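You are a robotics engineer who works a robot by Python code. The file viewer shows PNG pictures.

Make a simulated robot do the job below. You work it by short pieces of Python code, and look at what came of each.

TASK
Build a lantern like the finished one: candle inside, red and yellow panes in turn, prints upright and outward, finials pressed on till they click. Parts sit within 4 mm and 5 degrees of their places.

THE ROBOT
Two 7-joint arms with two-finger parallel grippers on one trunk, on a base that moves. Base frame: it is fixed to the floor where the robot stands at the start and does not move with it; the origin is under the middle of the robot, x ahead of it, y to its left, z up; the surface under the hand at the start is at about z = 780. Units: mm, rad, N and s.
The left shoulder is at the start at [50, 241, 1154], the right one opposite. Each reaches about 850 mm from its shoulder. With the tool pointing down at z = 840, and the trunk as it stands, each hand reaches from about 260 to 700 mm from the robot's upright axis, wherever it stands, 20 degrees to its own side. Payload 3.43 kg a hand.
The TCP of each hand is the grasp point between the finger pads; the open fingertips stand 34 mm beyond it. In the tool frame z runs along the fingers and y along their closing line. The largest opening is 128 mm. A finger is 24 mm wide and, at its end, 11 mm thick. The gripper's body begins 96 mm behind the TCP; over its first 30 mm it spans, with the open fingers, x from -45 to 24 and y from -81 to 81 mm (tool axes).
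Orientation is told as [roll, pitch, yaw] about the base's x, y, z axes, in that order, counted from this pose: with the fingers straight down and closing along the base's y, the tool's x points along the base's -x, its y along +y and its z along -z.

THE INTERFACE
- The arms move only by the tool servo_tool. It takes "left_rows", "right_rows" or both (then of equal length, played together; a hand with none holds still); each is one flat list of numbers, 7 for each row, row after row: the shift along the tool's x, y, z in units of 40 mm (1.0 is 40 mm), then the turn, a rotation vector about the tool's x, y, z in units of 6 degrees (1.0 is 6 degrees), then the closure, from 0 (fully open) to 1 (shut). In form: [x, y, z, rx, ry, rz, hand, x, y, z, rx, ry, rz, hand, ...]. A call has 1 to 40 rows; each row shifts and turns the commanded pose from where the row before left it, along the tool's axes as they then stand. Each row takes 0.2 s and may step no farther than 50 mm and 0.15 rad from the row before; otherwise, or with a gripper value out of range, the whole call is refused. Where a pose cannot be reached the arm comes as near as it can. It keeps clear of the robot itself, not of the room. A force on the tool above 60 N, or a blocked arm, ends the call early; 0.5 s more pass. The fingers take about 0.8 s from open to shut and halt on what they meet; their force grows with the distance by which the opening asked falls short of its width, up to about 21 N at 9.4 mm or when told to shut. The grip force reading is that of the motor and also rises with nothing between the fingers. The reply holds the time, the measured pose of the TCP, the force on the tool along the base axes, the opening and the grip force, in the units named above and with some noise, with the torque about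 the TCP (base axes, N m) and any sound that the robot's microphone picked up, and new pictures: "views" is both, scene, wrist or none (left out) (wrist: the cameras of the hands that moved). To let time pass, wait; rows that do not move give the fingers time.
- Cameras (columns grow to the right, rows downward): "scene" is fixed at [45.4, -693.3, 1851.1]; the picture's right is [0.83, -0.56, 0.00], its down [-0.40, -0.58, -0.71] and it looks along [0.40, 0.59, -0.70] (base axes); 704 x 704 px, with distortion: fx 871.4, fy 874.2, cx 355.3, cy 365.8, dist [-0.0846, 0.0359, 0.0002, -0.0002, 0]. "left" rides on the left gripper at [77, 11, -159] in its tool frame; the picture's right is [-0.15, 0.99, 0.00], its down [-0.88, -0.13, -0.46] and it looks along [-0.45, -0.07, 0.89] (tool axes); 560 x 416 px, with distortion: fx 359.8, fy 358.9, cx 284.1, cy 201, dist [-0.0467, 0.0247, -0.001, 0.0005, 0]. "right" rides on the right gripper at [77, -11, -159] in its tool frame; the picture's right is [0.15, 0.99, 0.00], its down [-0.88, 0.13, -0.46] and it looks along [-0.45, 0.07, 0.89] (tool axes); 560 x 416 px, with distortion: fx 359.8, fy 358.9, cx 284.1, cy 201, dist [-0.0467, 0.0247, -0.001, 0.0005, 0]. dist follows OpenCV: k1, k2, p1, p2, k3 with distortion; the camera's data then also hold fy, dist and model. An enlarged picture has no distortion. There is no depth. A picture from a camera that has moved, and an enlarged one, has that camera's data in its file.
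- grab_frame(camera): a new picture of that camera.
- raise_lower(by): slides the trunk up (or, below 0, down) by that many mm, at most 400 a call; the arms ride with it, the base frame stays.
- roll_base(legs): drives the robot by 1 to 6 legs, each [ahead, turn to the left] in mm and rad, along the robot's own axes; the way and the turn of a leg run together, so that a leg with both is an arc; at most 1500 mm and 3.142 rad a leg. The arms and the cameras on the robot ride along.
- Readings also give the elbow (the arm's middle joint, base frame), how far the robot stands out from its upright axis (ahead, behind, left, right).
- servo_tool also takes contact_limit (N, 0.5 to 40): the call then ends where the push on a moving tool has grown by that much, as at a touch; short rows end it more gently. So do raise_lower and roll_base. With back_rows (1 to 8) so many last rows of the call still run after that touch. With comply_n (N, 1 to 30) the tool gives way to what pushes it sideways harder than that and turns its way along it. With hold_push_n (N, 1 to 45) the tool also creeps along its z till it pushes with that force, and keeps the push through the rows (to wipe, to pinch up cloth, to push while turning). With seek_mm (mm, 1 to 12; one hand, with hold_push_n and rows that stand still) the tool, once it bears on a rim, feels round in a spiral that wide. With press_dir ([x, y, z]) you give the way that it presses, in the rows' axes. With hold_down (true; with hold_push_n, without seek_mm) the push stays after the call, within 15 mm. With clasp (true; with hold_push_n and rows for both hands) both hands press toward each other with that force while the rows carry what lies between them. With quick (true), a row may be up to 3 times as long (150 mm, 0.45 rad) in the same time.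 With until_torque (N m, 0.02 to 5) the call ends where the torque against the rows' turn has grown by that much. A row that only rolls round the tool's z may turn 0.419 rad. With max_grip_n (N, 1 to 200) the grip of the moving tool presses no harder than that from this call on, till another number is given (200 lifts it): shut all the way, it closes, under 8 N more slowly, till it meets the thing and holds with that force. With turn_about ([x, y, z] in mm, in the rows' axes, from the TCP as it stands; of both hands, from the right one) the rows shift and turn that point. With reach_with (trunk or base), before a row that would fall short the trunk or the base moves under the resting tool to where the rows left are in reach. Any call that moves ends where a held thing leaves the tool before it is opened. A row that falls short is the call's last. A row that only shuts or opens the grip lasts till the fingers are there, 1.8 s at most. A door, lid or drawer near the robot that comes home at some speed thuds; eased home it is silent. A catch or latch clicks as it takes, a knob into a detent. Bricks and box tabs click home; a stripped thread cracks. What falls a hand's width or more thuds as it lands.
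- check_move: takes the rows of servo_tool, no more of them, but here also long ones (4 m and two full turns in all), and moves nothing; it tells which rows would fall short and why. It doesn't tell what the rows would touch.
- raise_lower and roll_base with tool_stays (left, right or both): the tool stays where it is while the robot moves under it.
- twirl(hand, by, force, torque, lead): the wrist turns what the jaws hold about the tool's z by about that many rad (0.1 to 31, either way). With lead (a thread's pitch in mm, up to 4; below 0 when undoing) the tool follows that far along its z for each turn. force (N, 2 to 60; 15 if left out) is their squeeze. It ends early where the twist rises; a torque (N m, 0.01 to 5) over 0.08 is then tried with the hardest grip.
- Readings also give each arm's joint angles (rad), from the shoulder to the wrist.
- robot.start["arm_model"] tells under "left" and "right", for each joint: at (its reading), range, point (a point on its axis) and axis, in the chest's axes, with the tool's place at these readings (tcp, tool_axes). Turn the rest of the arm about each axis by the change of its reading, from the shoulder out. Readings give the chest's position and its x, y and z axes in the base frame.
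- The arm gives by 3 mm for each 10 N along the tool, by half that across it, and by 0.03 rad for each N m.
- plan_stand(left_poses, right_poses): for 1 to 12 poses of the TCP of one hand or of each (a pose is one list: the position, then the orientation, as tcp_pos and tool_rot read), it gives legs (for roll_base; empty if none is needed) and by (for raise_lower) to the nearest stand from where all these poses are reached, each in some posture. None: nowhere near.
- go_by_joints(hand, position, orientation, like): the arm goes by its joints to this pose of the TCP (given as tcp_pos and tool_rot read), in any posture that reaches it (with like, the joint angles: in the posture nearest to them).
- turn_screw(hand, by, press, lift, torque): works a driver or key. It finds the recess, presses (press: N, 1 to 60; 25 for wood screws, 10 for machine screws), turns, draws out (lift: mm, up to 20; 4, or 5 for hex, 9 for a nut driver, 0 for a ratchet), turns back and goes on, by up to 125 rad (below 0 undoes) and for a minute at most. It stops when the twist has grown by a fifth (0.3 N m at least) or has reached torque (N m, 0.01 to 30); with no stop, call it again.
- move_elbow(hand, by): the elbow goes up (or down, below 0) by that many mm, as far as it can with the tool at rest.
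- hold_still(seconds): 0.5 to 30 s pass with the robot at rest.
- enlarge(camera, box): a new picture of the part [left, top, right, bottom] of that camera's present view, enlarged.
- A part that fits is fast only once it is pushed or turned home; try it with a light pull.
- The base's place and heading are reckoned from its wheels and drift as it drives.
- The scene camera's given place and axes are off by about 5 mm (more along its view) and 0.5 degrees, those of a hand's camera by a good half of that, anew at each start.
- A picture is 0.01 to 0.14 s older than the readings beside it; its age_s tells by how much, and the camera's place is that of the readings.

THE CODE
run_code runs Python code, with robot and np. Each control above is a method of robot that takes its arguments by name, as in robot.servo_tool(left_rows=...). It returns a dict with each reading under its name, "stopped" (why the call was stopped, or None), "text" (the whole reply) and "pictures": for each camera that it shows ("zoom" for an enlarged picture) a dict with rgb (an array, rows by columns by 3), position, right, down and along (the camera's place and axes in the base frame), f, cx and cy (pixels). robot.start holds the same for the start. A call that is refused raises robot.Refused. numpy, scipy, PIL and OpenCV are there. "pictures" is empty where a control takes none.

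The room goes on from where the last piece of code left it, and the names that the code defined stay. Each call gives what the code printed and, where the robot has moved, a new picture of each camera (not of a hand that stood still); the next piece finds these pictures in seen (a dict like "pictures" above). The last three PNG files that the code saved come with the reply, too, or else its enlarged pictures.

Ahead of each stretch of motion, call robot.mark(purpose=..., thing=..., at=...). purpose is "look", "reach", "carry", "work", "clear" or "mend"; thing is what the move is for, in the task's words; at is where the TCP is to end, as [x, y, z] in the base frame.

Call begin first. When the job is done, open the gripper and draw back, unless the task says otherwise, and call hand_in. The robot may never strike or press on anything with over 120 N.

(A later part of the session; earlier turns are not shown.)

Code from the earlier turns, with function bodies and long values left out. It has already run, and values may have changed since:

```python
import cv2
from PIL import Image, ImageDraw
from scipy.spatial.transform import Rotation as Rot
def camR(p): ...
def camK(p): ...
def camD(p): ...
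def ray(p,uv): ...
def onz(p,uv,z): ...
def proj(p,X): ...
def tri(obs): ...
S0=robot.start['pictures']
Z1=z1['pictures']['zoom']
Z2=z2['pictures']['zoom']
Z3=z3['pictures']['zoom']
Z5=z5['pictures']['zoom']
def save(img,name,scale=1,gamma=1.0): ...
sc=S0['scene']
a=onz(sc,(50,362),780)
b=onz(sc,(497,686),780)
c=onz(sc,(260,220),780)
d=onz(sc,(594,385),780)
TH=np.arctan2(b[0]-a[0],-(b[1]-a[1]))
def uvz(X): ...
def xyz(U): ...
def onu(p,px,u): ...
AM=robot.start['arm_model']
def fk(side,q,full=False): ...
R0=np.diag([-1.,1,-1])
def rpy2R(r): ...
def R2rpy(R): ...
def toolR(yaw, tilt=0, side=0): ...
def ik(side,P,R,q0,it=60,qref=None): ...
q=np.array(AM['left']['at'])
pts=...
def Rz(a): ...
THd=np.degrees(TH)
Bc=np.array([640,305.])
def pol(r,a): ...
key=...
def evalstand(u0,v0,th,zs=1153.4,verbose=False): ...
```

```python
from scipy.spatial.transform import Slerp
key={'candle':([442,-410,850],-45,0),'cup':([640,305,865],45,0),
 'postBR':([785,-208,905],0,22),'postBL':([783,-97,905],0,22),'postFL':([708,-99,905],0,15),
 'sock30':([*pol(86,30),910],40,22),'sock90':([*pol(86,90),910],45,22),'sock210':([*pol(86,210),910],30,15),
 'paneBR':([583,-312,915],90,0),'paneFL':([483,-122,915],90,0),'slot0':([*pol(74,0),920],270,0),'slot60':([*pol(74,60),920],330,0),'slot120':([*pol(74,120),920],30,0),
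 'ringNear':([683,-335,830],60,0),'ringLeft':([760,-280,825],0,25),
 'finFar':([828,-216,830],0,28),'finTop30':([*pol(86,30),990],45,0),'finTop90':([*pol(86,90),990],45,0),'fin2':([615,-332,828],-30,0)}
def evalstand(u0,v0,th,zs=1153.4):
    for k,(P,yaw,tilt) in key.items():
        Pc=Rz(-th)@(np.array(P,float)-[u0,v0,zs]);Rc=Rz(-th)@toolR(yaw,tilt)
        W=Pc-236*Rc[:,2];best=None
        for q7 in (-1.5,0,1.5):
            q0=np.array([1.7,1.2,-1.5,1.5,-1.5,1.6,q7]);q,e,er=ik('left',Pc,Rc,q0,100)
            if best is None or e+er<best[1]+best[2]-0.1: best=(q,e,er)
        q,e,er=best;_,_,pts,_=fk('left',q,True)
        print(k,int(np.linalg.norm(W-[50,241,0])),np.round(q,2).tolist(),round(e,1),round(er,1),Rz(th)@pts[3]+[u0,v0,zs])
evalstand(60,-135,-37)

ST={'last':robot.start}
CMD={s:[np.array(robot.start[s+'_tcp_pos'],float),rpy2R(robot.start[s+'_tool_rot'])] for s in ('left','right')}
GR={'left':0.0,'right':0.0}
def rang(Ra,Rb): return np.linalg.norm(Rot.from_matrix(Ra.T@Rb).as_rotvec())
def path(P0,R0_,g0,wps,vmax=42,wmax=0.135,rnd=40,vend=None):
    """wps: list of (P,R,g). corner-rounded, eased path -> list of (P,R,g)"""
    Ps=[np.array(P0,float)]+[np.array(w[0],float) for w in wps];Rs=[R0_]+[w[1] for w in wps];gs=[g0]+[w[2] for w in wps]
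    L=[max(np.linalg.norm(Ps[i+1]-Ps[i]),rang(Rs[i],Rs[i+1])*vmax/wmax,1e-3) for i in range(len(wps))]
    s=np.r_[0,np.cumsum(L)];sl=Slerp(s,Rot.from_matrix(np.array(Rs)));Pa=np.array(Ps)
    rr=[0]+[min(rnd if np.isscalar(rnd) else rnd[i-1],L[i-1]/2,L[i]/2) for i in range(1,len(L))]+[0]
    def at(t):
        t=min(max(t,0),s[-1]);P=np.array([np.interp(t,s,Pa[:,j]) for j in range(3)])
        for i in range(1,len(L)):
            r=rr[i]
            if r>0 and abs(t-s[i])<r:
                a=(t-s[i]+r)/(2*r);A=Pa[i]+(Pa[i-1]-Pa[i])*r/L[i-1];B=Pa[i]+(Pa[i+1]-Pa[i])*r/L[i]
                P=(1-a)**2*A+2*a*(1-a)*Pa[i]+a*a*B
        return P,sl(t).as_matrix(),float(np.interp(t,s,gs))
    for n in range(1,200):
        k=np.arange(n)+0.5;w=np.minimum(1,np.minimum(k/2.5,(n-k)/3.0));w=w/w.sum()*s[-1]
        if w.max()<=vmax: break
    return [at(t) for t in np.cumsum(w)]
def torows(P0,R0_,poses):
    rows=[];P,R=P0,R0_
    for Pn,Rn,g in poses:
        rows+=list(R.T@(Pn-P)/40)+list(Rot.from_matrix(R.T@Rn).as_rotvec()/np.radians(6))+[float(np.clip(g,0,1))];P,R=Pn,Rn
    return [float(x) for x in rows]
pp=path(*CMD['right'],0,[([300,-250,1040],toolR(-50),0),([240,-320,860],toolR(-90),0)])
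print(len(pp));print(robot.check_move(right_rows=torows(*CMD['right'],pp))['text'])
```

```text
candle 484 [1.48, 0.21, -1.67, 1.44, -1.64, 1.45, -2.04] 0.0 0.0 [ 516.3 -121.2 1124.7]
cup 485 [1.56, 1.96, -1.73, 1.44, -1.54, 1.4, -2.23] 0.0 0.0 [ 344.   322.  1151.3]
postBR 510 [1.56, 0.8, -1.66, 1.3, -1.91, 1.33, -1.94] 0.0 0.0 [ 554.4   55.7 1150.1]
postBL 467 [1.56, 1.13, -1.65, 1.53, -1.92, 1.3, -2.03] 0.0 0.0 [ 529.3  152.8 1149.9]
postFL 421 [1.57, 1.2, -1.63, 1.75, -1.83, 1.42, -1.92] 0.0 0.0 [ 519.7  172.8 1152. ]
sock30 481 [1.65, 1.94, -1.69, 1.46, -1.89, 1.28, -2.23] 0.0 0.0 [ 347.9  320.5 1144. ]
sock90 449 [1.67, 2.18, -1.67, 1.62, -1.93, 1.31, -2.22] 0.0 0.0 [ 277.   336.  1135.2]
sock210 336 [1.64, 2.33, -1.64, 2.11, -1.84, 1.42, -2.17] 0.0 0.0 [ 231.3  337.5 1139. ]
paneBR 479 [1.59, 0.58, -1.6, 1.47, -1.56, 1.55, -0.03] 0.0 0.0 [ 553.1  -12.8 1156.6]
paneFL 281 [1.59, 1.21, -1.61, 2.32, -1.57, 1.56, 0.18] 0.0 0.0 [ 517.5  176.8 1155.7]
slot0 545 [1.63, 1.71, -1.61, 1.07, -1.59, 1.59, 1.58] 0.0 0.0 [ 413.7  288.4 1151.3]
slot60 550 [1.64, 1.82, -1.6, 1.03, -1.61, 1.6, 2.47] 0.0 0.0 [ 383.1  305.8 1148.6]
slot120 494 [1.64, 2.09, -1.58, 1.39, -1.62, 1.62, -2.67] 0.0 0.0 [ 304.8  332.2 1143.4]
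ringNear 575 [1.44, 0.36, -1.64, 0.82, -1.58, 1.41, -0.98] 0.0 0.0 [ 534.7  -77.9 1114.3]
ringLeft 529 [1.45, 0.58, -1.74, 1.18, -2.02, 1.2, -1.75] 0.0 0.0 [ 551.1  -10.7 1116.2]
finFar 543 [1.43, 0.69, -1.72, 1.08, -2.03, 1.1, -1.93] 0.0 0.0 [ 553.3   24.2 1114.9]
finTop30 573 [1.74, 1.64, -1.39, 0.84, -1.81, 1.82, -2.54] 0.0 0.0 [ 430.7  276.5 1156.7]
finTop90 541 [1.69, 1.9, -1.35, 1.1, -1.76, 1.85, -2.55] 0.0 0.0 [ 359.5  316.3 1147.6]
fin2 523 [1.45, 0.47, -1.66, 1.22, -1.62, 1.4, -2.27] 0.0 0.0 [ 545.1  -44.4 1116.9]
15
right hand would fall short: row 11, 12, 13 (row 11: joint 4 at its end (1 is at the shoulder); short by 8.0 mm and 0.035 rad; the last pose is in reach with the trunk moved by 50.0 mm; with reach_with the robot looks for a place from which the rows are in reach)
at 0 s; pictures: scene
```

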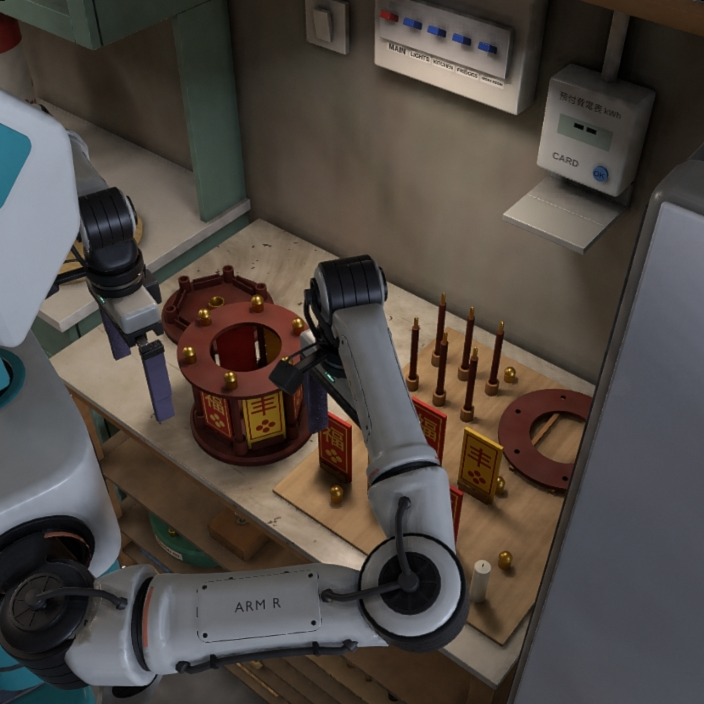

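```python
LOG=[]
def meas(side,r=None):
    r=r or ST['last'];return np.array(r[side+'_tcp_pos'],float),rpy2R(r[side+'_tool_rot'])
def brief(r,side):
    P,R=meas(side,r)
    print('t=%.1f'%r['time'],'stop:',r['stopped'],'| uvz',uvz(P),'err',uvz(P-CMD[side][0]),'rot err deg',np.round(uvz(np.degrees(Rot.from_matrix(R@CMD[side][1].T).as_rotvec())),2).tolist(),
      '| F',r[side+'_ft_force'],'w',r[side+'_width'],'gf',r[side+'_finger_force'],'| q',np.round(r[side+'_joint angles'],2).tolist(),'elbow',uvz(r[side+'_elbow']),'chest',r['chest position'])
    ex=[l for l in r['text'].split('\n') if not any(l.startswith(k) for k in ('time','left_','right_','trunk travel','robot x','stands out','chest '))]
    if ex: print('   ',ex)
def play(side,poses,**kw):
    rows=torows(*CMD[side],poses);r=None
    for i in range(0,len(poses),40):
        r=robot.servo_tool(**{side+'_rows':rows[7*i:7*(i+40)]},**kw)
        ST['last']=r;LOG.append(r)
        if r['stopped']:
            CMD[side]=list(meas(side,r));GR[side]=poses[min(i+39,len(poses)-1)][2];break
    else:
        CMD[side]=[poses[-1][0].copy(),poses[-1][1].copy()];GR[side]=poses[-1][2]
    brief(r,side);return r
def check(side,poses):
    t=robot.check_move(**{side+'_rows':torows(*CMD[side],poses)[:280]})['text'];return t
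pp=path(*CMD['right'],0,[([325,-295,1010],toolR(-50),0),([290,-330,740],toolR(-90),0)],rnd=70)
t=check('right',pp);print(len(pp),t)
if 'short' not in t:
    robot.mark(purpose='clear',thing='right hand, out of the way of the fridge and the parts',at=[290,-330,740])
    r=play('right',pp);print(r['text'])
```

```text
16 every row is in reach
t=3.7 stop: None | uvz [ 184.1 -398.1  739.8] err [-2.  -0.1 -0.2] rot err deg [-0.02, -0.05, -0.13] | F [-0.5, 0.8, -0.1] w 128.2 gf 0.0 | q [1.23, 1.36, -1.89, 2.21, -2.06, 1.11, -0.59] elbow [ -29.1 -554.2 1117.4] chest [-0.8, 0.3, 1153.5]
    ["right joints allow a turn about the tool's z of: [3.491, -2.443]"]
time: 3.7
left_tcp_pos: [272.8, 137.4, 1037.3]
left_tool_rot: [0.0, 0.001, 0.0]
left_ft_force: [-0.5, 0.2, 0.4]
left_moment: [0.01, -0.01, 0.01]
left_width: 128.0
left_finger_force: 0.2
left_joint angles: [1.859, 0.737, -1.358, 2.347, -1.129, 1.7, -1.478]
left_elbow: [278.2, 436.5, 1224.8]
right_tcp_pos: [288.1, -330.7, 739.8]
right_tool_rot: [0.001, 0.0, -1.573]
right_ft_force: [-0.5, 0.8, -0.1]
right_moment: [0.03, 0.01, 0.05]
right_width: 128.2
right_finger_force: 0.0
right_joint angles: [1.232, 1.36, -1.892, 2.21, -2.056, 1.11, -0.592]
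right_elbow: [127.0, -540.2, 1117.4]
right joints allow a turn about the tool's z of: [3.491, -2.443]
trunk travel left (down, up): [-325.0, 76.0]
robot x, y, heading: [-3.5, 5.7, -0.003]
stands out: [370.0, 280.0, 499.0, 605.0]
chest position: [-0.8, 0.3, 1153.5]
chest axes: [[1.0, 0.0, -0.0001], [0.0, 1.0, 0.0], [0.0001, 0.0, 1.0]]
at 4 s; pictures: scene, right
```

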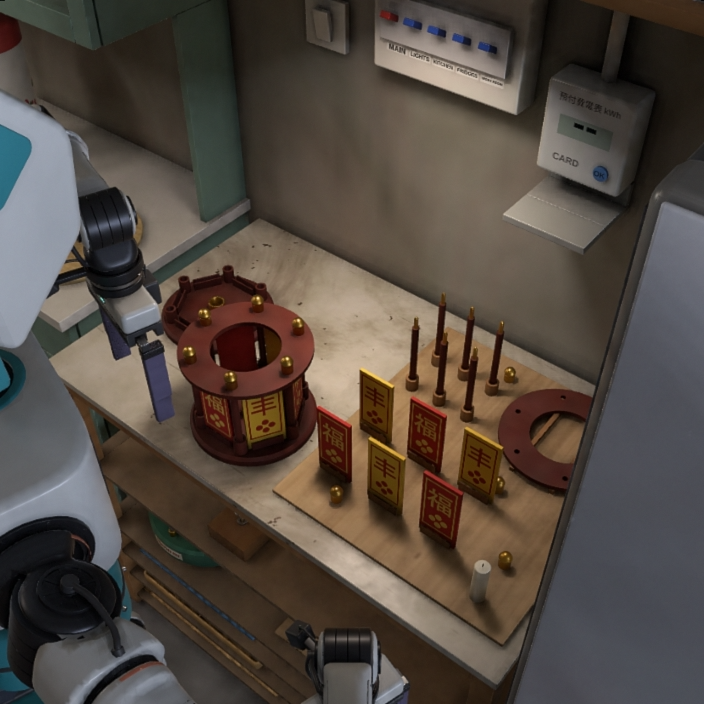

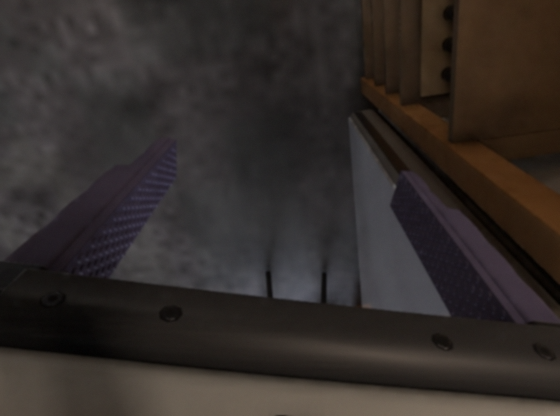

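```python
S1=dict(seen)
def zoom(cam,box): return robot.enlarge(camera=cam,box=[int(b) for b in box])['pictures']['zoom']
ZA=zoom('scene',[170,285,330,475]);ZB=zoom('scene',[300,355,480,555]);ZC=zoom('scene',[410,380,600,650]);ZD=zoom('scene',[385,280,535,430]);ZE=zoom('scene',[480,375,605,500])
save(ZA['rgb'],'a.png',1.4,0.75);save(ZB['rgb'],'b.png',1.4,0.75);save(ZC['rgb'],'c.png',1.4,0.75)
for uv in [(268,271),(324,272),(350,115),(362,90),(365,305)]: print(uv,uvz(onz(S1['right'],uv,0)))
```

```text
(268, 271) [   51.8 -1013.9     0. ]
(324, 272) [  224.9 -1042.      0. ]
(350, 115) [ 332.2 -558.7    0. ]
(362, 90) [ 364.8 -501.2    0. ]
(365, 305) [  348.2 -1199.      0. ]
at 4 s; pictures: a.png, b.png, c.png
```

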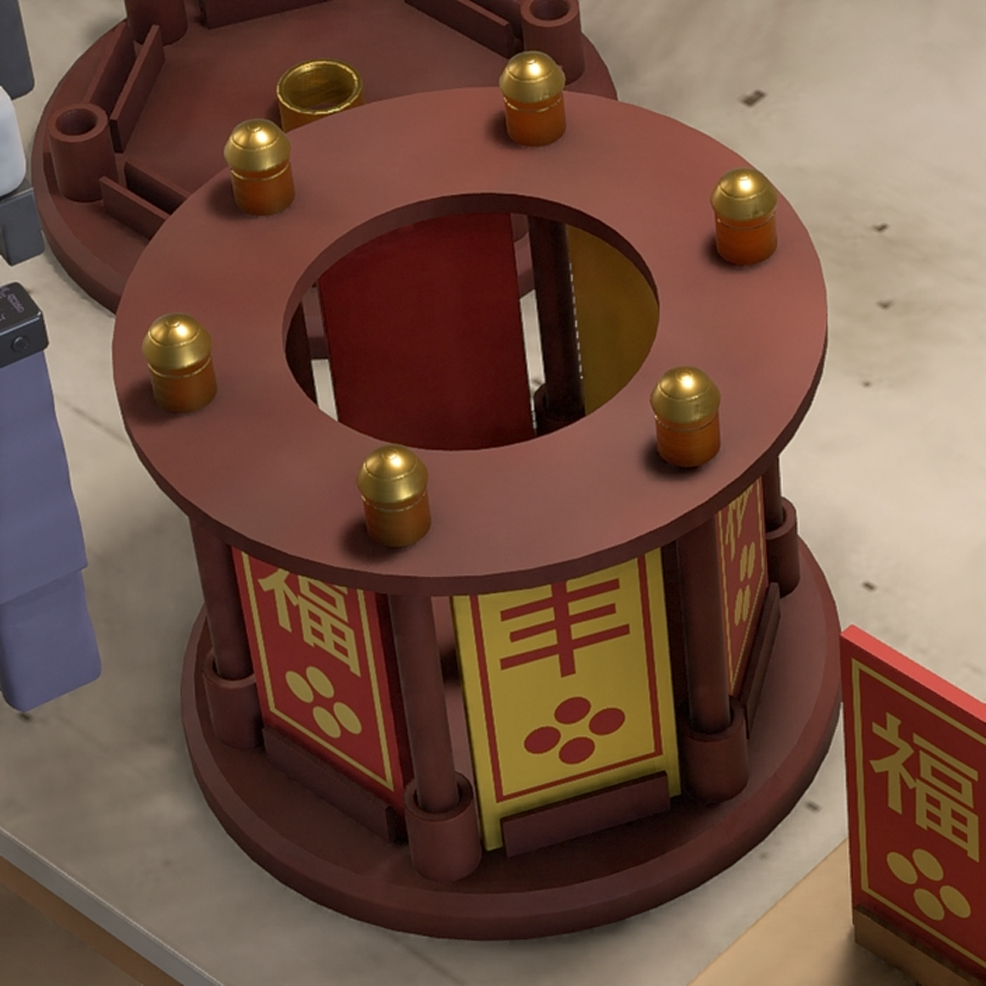

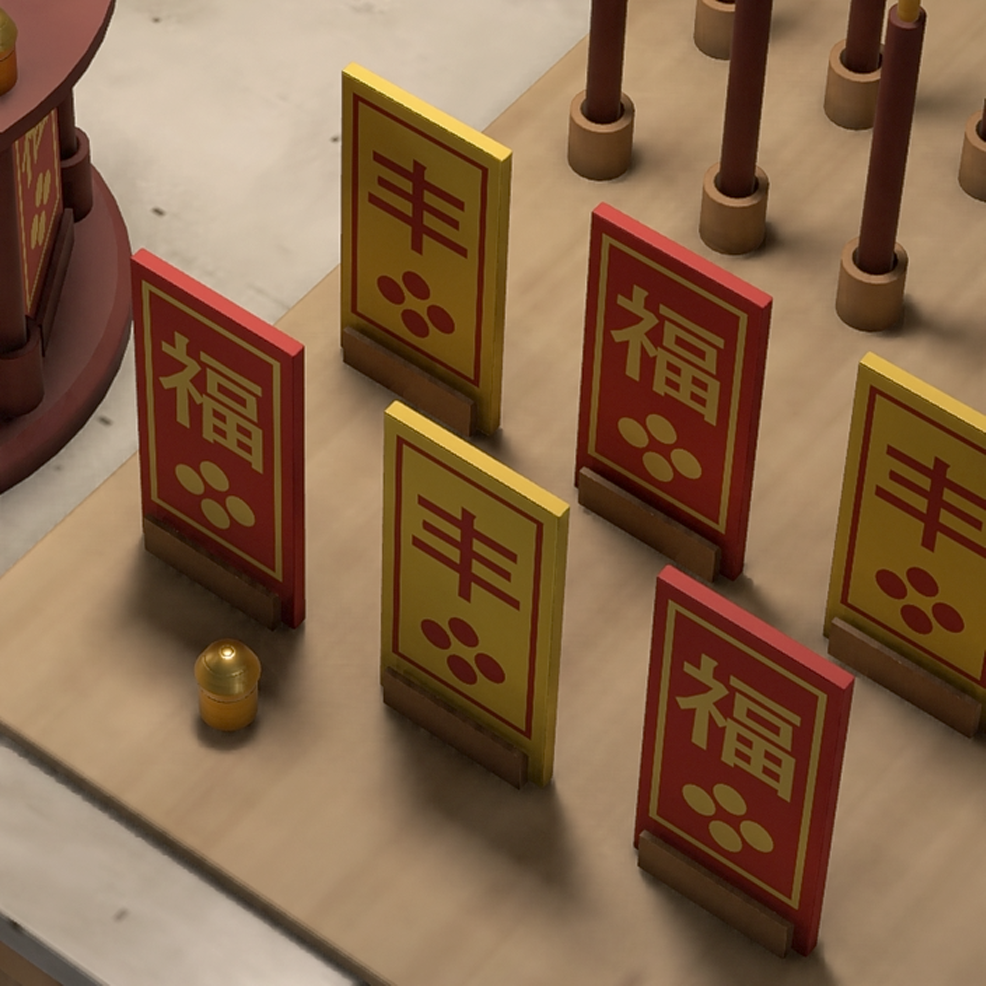

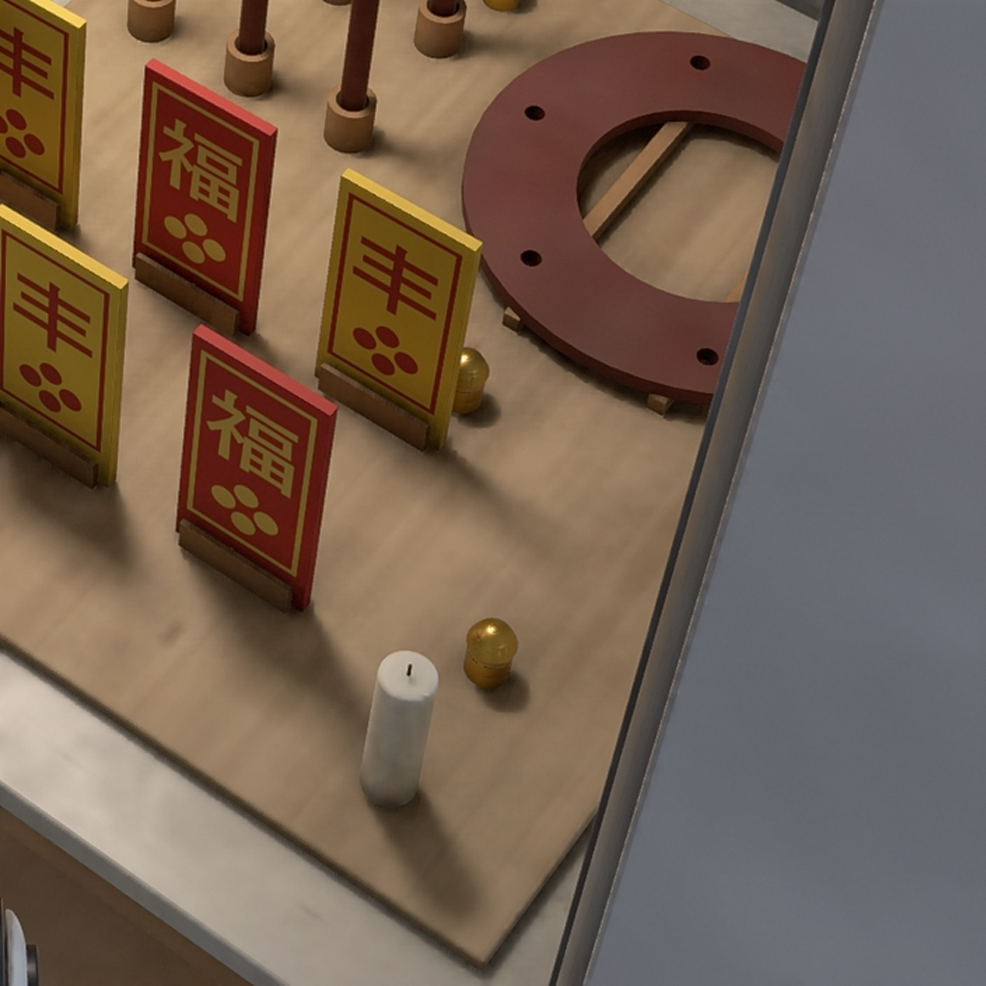

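```python
def heightat(p,px,XY):
    d=ray(p,px)[0];o=np.array(p['position']);t=(np.array(XY[:2])-o[:2])@d[:2]/(d[:2]@d[:2]);return (o+t*d)[2]
f=onz(Z2,(276,437),786);print('post tip',heightat(Z2,(303,216),f),'shoulder',heightat(Z2,(299,250),f),'holder top',heightat(Z2,(277,405),f))
f=onz(ZB,np.array([543,789])/1.4,786);print('pane top',heightat(ZB,np.array([558,516])/1.4,f))
f=onz(ZC,np.array([390,784])/1.4,786);print('candle',uvz(f),'top',heightat(ZC,np.array([408,676])/1.4,f))
f=onz(ZC,np.array([487,672])/1.4,786);print('finial',uvz(f),'top',heightat(ZC,np.array([492,627])/1.4,f))
tg=xyz([60,-135,0]);h=np.arctan2(tg[1],tg[0]);legs=[[0,float(h)],[float(np.hypot(*tg[:2])),0],[0,float(np.radians(-37)+TH-h)]];print(legs)
robot.mark(purpose='reach',thing='the stand for the lantern parts',at=[399,-82,1037])
r=robot.roll_base(legs=legs);ST['last']=r;print(r['text'])
for s in ('left','right'): CMD[s]=list(meas(s))
```

```text
post tip 943.3878086811329 shoulder 920.7790025281687 holder top 810.0965494137242
pane top 915.2242129294823
candle [ 444.1 -408.1  786. ] top 860.2679129327771
finial [ 509.5 -410.   786. ] top 816.5755558567657
[[0, -0.8691165848513999], [147.73286702694156, 0], [0, 0.5068001739777657]]
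time: 8.8
left_tcp_pos: [397.6, -80.8, 1037.2]
left_tool_rot: [-0.001, 0.0, -0.361]
left_ft_force: [0.5, -1.2, 0.5]
left_moment: [0.02, -0.02, 0.01]
left_width: 128.0
left_finger_force: 0.1
left_joint angles: [1.859, 0.738, -1.356, 2.349, -1.129, 1.7, -1.477]
left_elbow: [512.4, 193.9, 1227.0]
right_tcp_pos: [248.0, -525.6, 740.9]
right_tool_rot: [0.001, 0.0, -1.93]
right_ft_force: [0.6, -0.1, 0.3]
right_moment: [0.02, 0.01, -0.01]
right_width: 128.2
right_finger_force: 0.0
right_joint angles: [1.23, 1.36, -1.89, 2.211, -2.054, 1.112, -0.593]
right_elbow: [23.2, -662.9, 1120.8]
trunk travel left (down, up): [-324.0, 77.0]
robot x, y, heading: [94.2, -114.6, -0.36]
stands out: [370.0, 280.0, 499.0, 605.0]
chest position: [95.7, -113.9, 1151.5]
chest axes: [[0.9355, -0.3532, 0.0001], [0.3532, 0.9355, 0.0002], [-0.0001, -0.0002, 1.0]]
at 9 s; pictures: scene, right, left
```

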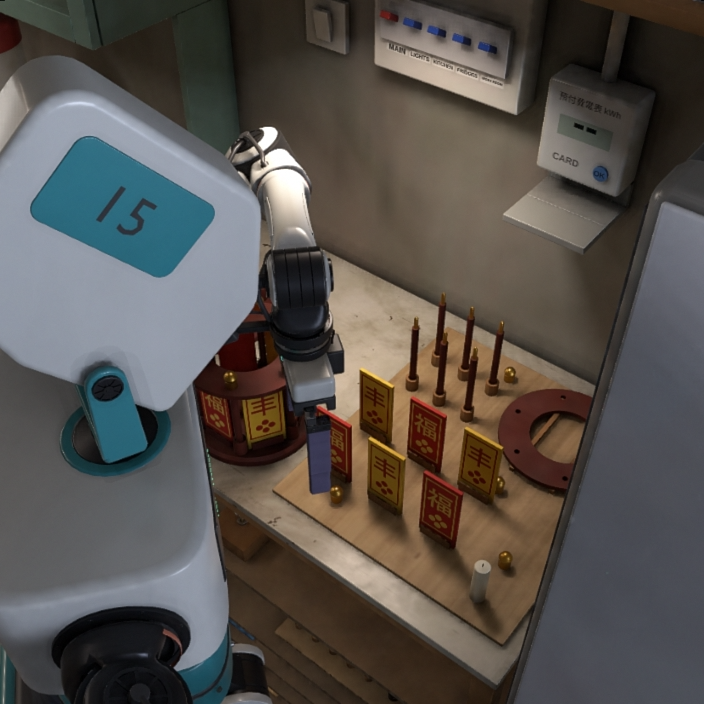

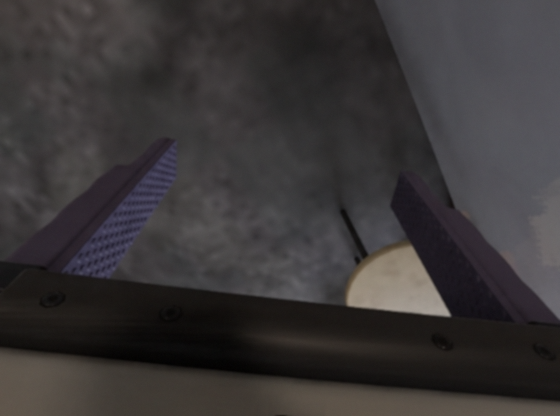

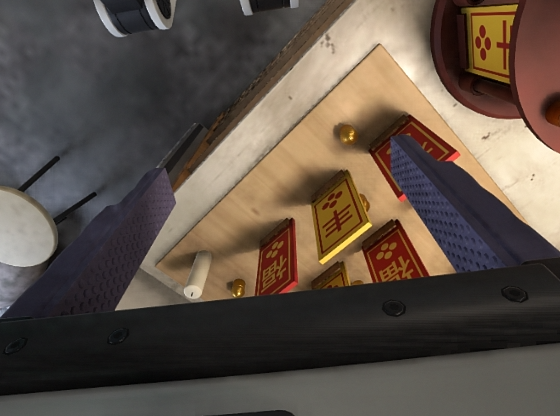

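```python
import time
MOUNT0={'t':np.array([77,11,-159.])}
def hires(k=3,box=(0,0,560,416),cam='left'):
    """stitched, undistorted picture of part of the hand camera's view; carries the measured tool pose"""
    W,H=(560,416) if cam!='scene' else (704,704)
    tw,th=W/k,H/k;l,t,r_,b=box
    nx=int(np.ceil((r_-l-8)/(tw-8)));ny=int(np.ceil((b-t-8)/(th-8)))
    xs=np.linspace(l,r_-tw,nx) if nx>1 else [min(max((l+r_-tw)/2,0),W-tw)];ys=np.linspace(t,b-th,ny) if ny>1 else [min(max((t+b-th)/2,0),H-th)]
    tiles=[zoom(cam,[round(x),round(y),round(x+tw),round(y+th)]) for y in ys for x in xs]
    f=np.median([p['f'] for p in tiles])
    ext=np.array([[(-p['cx'])/p['f'],(-p['cy'])/p['f'],(p['rgb'].shape[1]-1-p['cx'])/p['f'],(p['rgb'].shape[0]-1-p['cy'])/p['f']] for p in tiles])*f
    cx,cy=-np.floor(ext[:,0].min()),-np.floor(ext[:,1].min());w,h=int(ext[:,2].max()+cx)+1,int(ext[:,3].max()+cy)+1
    acc=np.zeros((h,w,3),np.float32);ww=np.zeros((h,w),np.float32)
    for p in tiles:
        s=f/p['f'];M=np.array([[s,0,cx-s*p['cx']],[0,s,cy-s*p['cy']]])
        m=np.zeros(p['rgb'].shape[:2],np.float32);m[2:-2,2:-2]=1;m=cv2.warpAffine(m,M,(w,h))
        acc+=cv2.warpAffine(p['rgb'].astype(np.float32),M,(w,h),flags=cv2.INTER_CUBIC)*m[...,None];ww+=m
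    out={'rgb':(acc/np.maximum(ww,1e-3)[...,None]).clip(0,255).astype(np.uint8),'f':f,'cx':cx,'cy':cy}
    for a in ('position','right','down','along'): out[a]=np.mean([p[a] for p in tiles],0)
    out['spread']=np.ptp([p['position'] for p in tiles],axis=0)
    return out
t0=time.time();HA=hires(3,(0,0,560,330));print(time.time()-t0,HA['rgb'].shape,HA['spread'],HA['f'],HA['cx'],HA['cy'])
P,R=meas('left');print('mount t',np.round(R.T@(HA['position']-P),2).tolist(),np.round(camR(HA)@R,4).tolist())
P0,R0s=meas('left',robot.start);print('mount t',np.round(R0s.T@(S0['left']['position']-P0),2).tolist(),np.round(camR(S0['left'])@R0s,4).tolist())
print(robot.grab_frame(camera='left')['text'])
save(HA['rgb'],'a.png',1,0.8)
```

```text
13.09371018409729 (984, 1665, 3) [0. 0. 0.] 1045.4 846.0 598.0
mount t [76.74, 11.7, -157.41] [[-0.1444, 0.9895, 0.0008], [-0.8809, -0.1282, -0.4557], [-0.4508, -0.0665, 0.8901]]
mount t [78.06, 11.8, -157.92] [[-0.1473, 0.9891, 0.0002], [-0.8795, -0.1309, -0.4576], [-0.4525, -0.0676, 0.8892]]
taken
at 9 s; pictures: a.png
```

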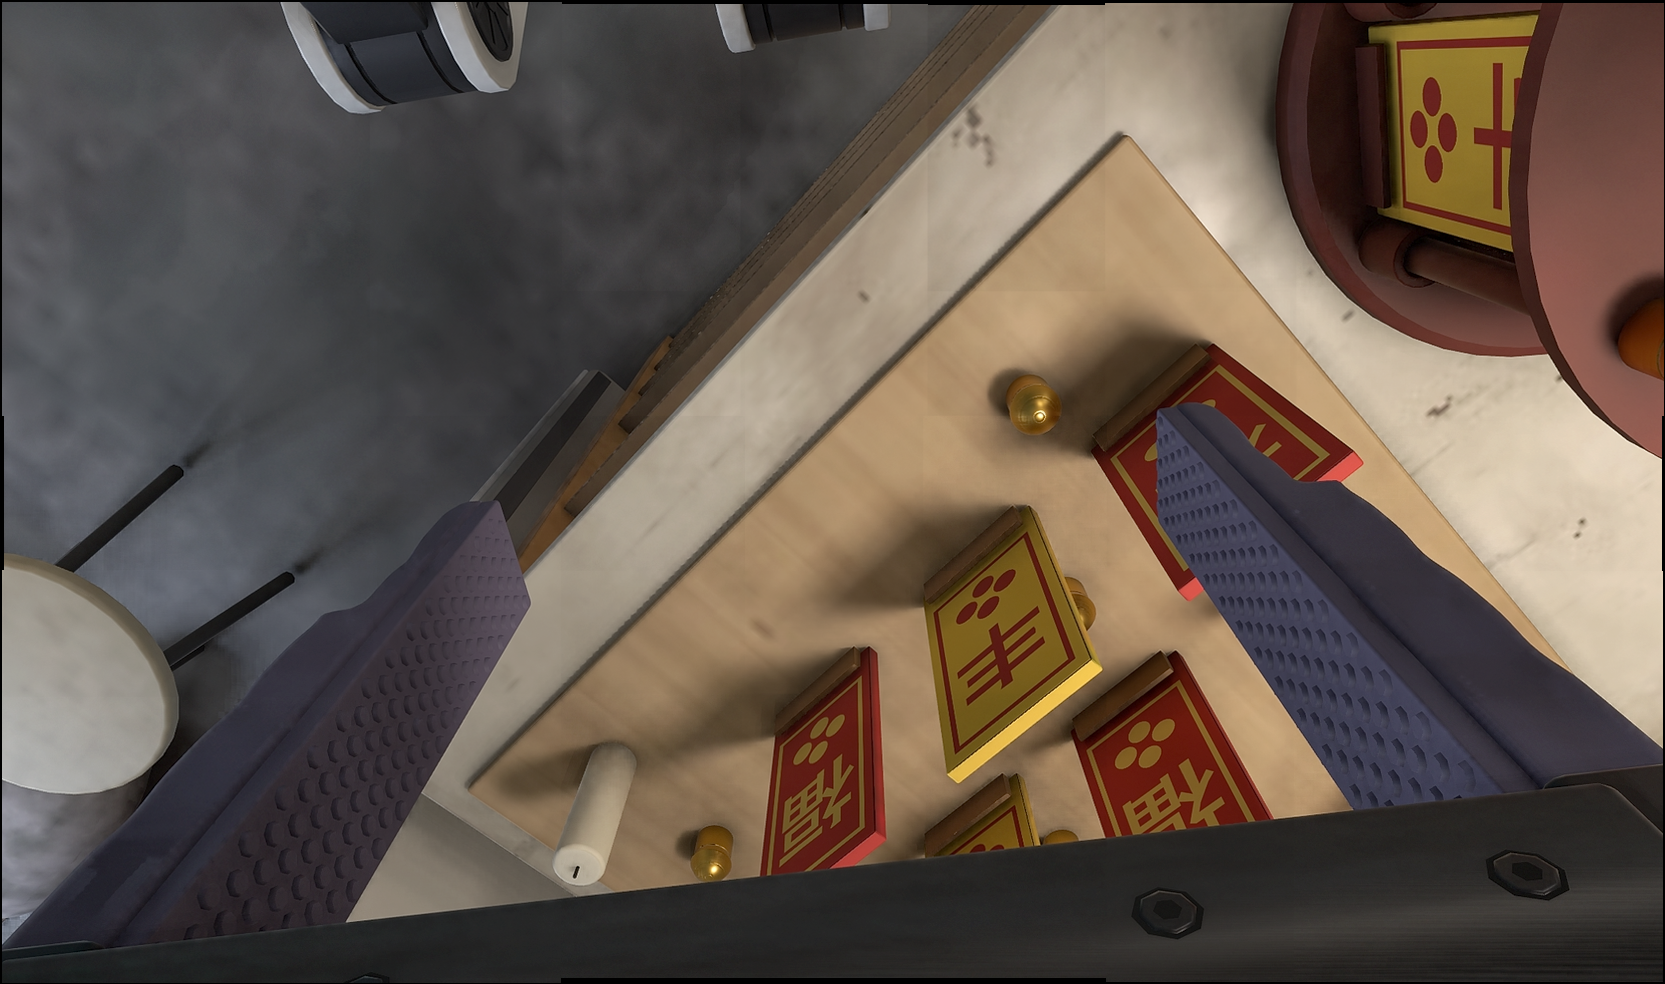

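```python
# nominal mount (tool axes)
Rm=Rot.from_matrix(np.array([camR(HA)@meas('left')[1],camR(S0['left'])@R0s])).mean().as_matrix()
ang=np.radians(8.45);el=np.radians(27.15)
al=np.array([-np.sin(el)*np.cos(ang),-np.sin(el)*np.sin(ang),np.cos(el)]);ri=np.array([-np.sin(ang),np.cos(ang),0]);Rm=np.array([ri,np.cross(al,ri),al]);print(np.round(Rm,4).tolist())
tm=np.array([77.2,11.4,-158.6])
def toolpose(p):
    R=camR(p).T@Rm;return np.array(p['position'])-R@tm,R
def intool(p):
    q=dict(p);q['position']=tm;q['right'],q['down'],q['along']=Rm;return q
def onplane(p,px,ax,val):
    d=ray(p,px)[0];o=np.array(p['position']);return o+d*(val-o[ax])/d[ax]
HT=intool(HA)
for px,y in [((497,502),-64),((531,602),-64),((1158,411),64),((1160,520),64),((346,920),-64),((1355,808),64),((150,940),-64),((1505,793),64)]:
    print(px,onplane(HT,px,1,y))
print('candle top',uvz(onz(HA,(579,864),860)),'foot',uvz(onz(HA,(613,765),786)))
print('finial A top',uvz(onz(HA,(1040,415),816.5)),'B',uvz(onz(HA,(712,872),816.5)))
print('board corners',uvz(onz(HA,(1127,136),786)),uvz(onz(HA,(468,788),786)), 'scene',uvz(onz(sc,(274,491),786)),uvz(onz(ZC,np.array([487,965])/1.4,786)))
print('pane top corners',uvz(onz(HA,[(1363,463),(1101,668),(960,782),(886,837)],915)),uvz(onz(ZB,np.array([(140,249),(396,401),(570,507),(668,566)])/1.4,915)))
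print(toolpose(HA)[0],meas('left')[0])
```

```text
[[-0.1469, 0.9891, 0.0], [-0.8802, -0.1308, -0.4563], [-0.4514, -0.0671, 0.8898]]
(497, 502) [ 14.3 -64.   23.7]
(531, 602) [ -7.5 -64.   24.5]
(1158, 411) [ 6.6 64.  44.5]
(1160, 520) [-17.1  64.   44. ]
(346, 920) [ -7.5 -64.  -61.3]
(1355, 808) [-17.6  64.  -50.5]
(150, 940) [ 14.3 -64.  -85.9]
(1505, 793) [  7.2  64.  -79.1]
candle top [ 433.9 -420.9  860. ] foot [ 435.9 -424.6  786. ]
finial A top [ 438.1 -165.7  816.5] B [ 498.  -418.1  816.5]
board corners [392.3 -79.5 786. ] [ 394.7 -484.8  786. ] scene [398.7 -66.2 786. ] [ 404.7 -476.6  786. ]
pane top corners [[ 478.6 -102.2  915. ]
 [ 478.9 -196.7  915. ]
 [ 480.2 -257.1  915. ]
 [ 479.4 -290.5  915. ]] [[ 487.3  -84.1  915. ]
 [ 489.1 -180.4  915. ]
 [ 489.5 -242.8  915. ]
 [ 490.  -276.6  915. ]]
[ 398.1  -80.6 1036. ] [ 397.6  -80.8 1037.2]
at 9 s; pictures: none, as the robot has not moved
```

```python
def W(U,yaw,tilt=0,w=None,side=0):
    return (xyz(U),toolR(yaw+THd,tilt,side),GR['left'] if w is None else float(np.clip(1-w/128,0,1)))
def plan(wps,**kw): return path(*CMD['left'],GR['left'],wps,**kw)
def mark(purpose,thing,U): robot.mark(purpose=purpose,thing=thing,at=[float(round(x,1)) for x in xyz(U)])
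def go(wps,chk=True,pk={},**kw):
    pp=plan(wps,**pk)
    if chk:
        t=check('left',pp)
        if 'every row is in reach' not in t: print('NOT MOVED:',t);return None
    return play('left',pp,**kw)
def snap(k=3,box=(0,0,560,330)):
    h=hires(k,box);P,R=toolpose(h);Pm,Rm_=meas('left');h['meas']=(Pm,Rm_);h['cmd']=[CMD['left'][0].copy(),CMD['left'][1].copy()];h['w']=ST['last']['left_width']
    print('tool by camera',uvz(P),' minus reading',uvz(P-Pm),np.round(uvz(np.degrees(Rot.from_matrix(R@Rm_.T).as_rotvec())),2).tolist(),' minus cmd',uvz(P-CMD['left'][0]))
    return h
mark('reach','candle',[436,-419,930])
r=go([W([422,-385,990],10,0,60),W([436,-419,930],20,0,50)])
HB=snap();save(HB['rgb'],'a.png',1,0.8)
```

```text
t=11.5 stop: None | uvz [ 437.9 -418.5  928.6] err [ 1.9  0.5 -1.4] rot err deg [-0.02, 0.05, 0.08] | F [0.4, -1.6, -0.7] w 51.0 gf 0.1 | q [1.67, 0.18, -1.66, 1.44, -1.46, 1.51, -0.9] elbow [ 510.9 -130.1 1178.3] chest [94.1, -113.7, 1150.9]
    ["left joints allow a turn about the tool's z of: [2.094, -4.363]"]
tool by camera [ 437.2 -420.   928.4]  minus reading [-0.8 -1.5 -0.2] [-0.04, 0.1, -0.0]  minus cmd [ 1.2 -1.  -1.6]
at 11 s; pictures: scene, left, a.png
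```

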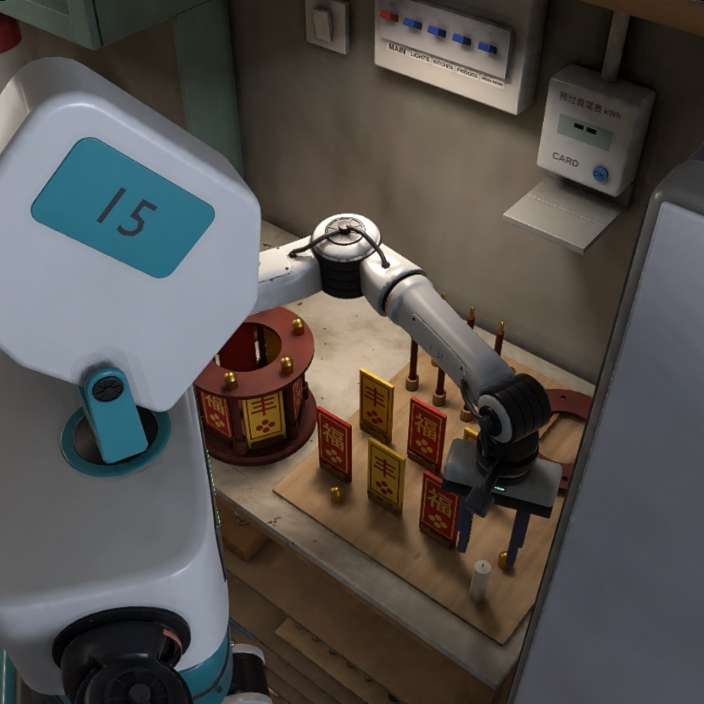

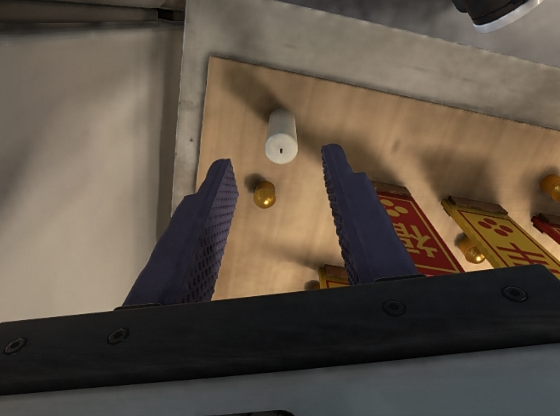

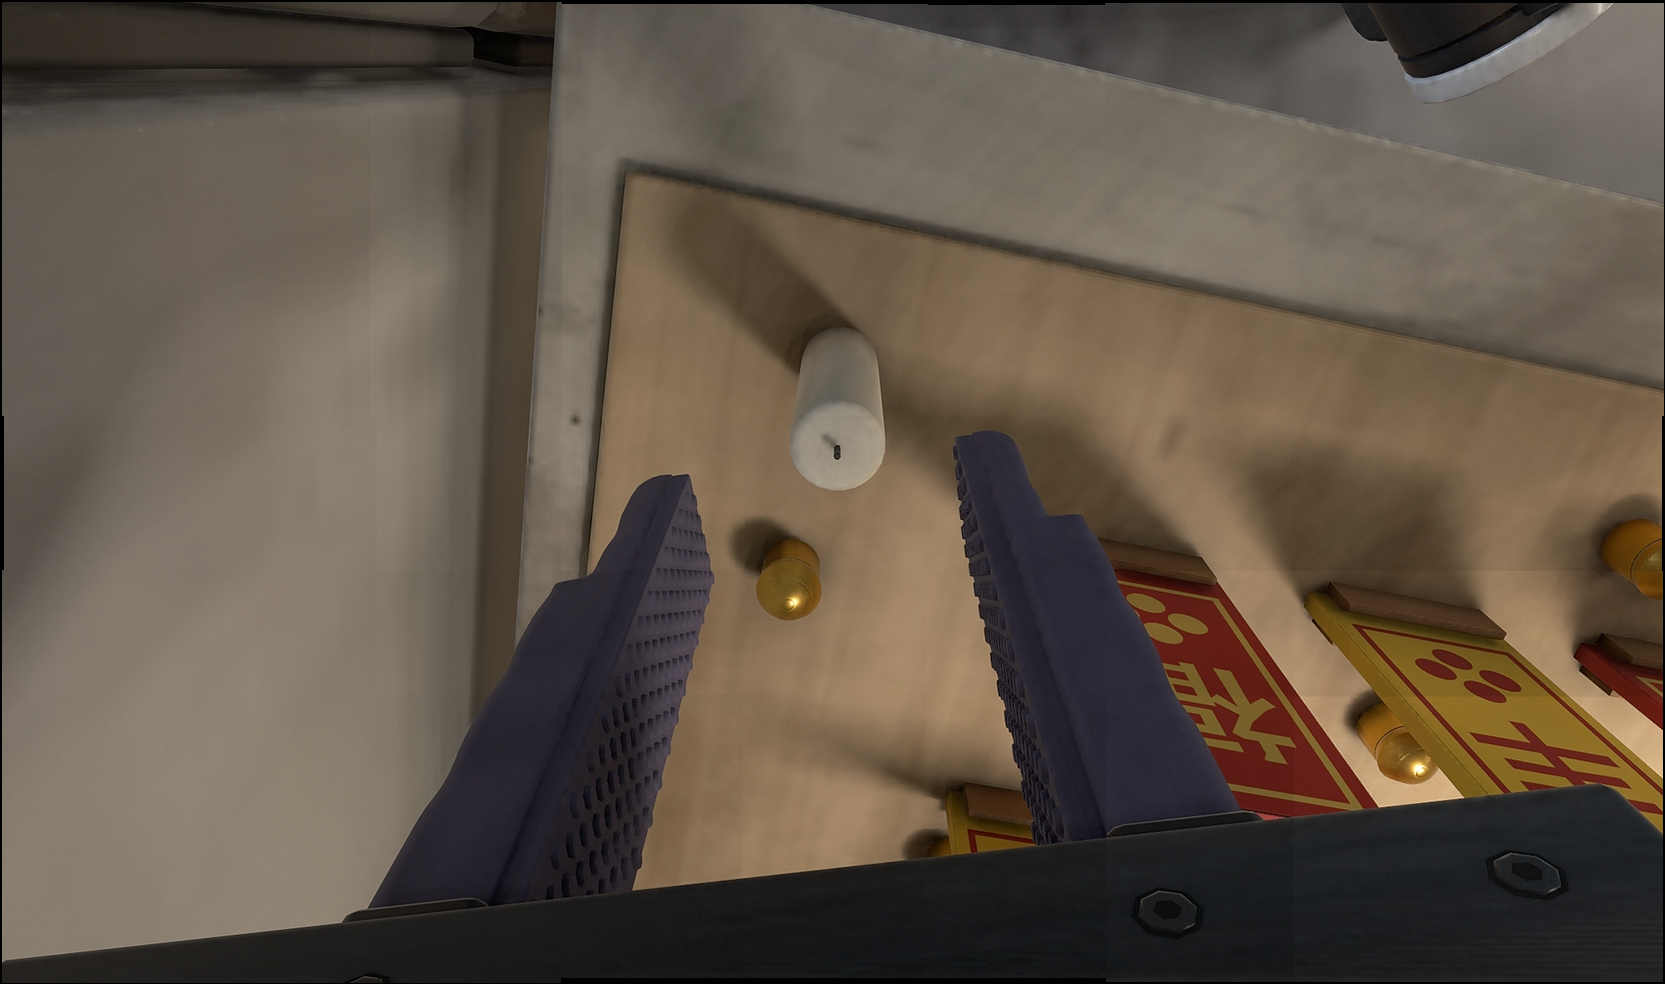

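```python
def blob(h,px,r=14,dark=True,ch=None,tol=None):
    x,y=int(round(px[0])),int(round(px[1]));a=h['rgb'][y-3*r:y+3*r+1,x-3*r:x+3*r+1].astype(float)
    a=cv2.GaussianBlur(a,(0,0),0.8);c=np.median(a[3*r-2:3*r+3,3*r-2:3*r+3].reshape(-1,3),0);d=np.linalg.norm(a-c,axis=2)
    tol=tol or 0.45*np.percentile(d,70);n,lab=cv2.connectedComponents((d<tol).astype(np.uint8));m=lab==lab[3*r,3*r];yy,xx=np.nonzero(m)
    return np.array([xx.mean()+x-3*r,yy.mean()+y-3*r]),int(m.sum())
def crops(items,name='a.png',r=40,s=4,cols=5,gamma=0.7):
    T=[]
    for h,px in items:
        M=np.array([[s,0,r*s-s*px[0]],[0,s,r*s-s*px[1]]],float);t=cv2.warpAffine(h['rgb'],M,(2*r*s,2*r*s),flags=cv2.INTER_CUBIC)
        t=((t/255.)**gamma*255).astype(np.uint8).copy();cv2.drawMarker(t,(r*s,r*s),(0,255,0),cv2.MARKER_CROSS,14,1);T.append(t)
    while len(T)%cols: T.append(T[0]*0)
    Image.fromarray(np.vstack([np.hstack(T[i:i+cols]) for i in range(0,len(T),cols)])).save(name)
dA=[blob(HA,p,8) for p in [(984,586),(1002,577),(968,614),(987,605)]];dB=[blob(HB,p,10) for p in [(1453,659),(1502,681),(1436,670),(1487,693)]]
print(dA,dB)
crops([(HA,(468,788)),(HB,(626,174)),(HA,(579,864)),(HB,(838,446)),(HA,(711,861)),(HB,(789,588)),(HA,(512,684)),(HB,(575,419)),(HA,(497,502)),(HA,(531,602)),(HA,(1158,411)),(HA,(1160,520)),(HB,(689,475)),(HB,(955,438)),(HB,(713,577))],r=40,s=4)
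rc=robot.grab_frame(camera='right');print(rc['pictures']['right']['position'],LOG[-1]['right_tcp_pos'],r['right_tcp_pos'])
```

```text
[(array([982.5, 586.2]), 241), (array([1004.1,  580. ]), 268), (array([966.2, 612.4]), 260), (array([987.8, 607. ]), 274)] [(array([1451.7,  659. ]), 432), (array([1499.6,  680.5]), 473), (array([1435.4,  668.7]), 484), (array([1484.5,  691.2]), 502)]
[ 266.  -448.3  898.7] [248.3, -525.4, 740.9] [248.3, -525.4, 740.9]
at 11 s; pictures: a.png
```

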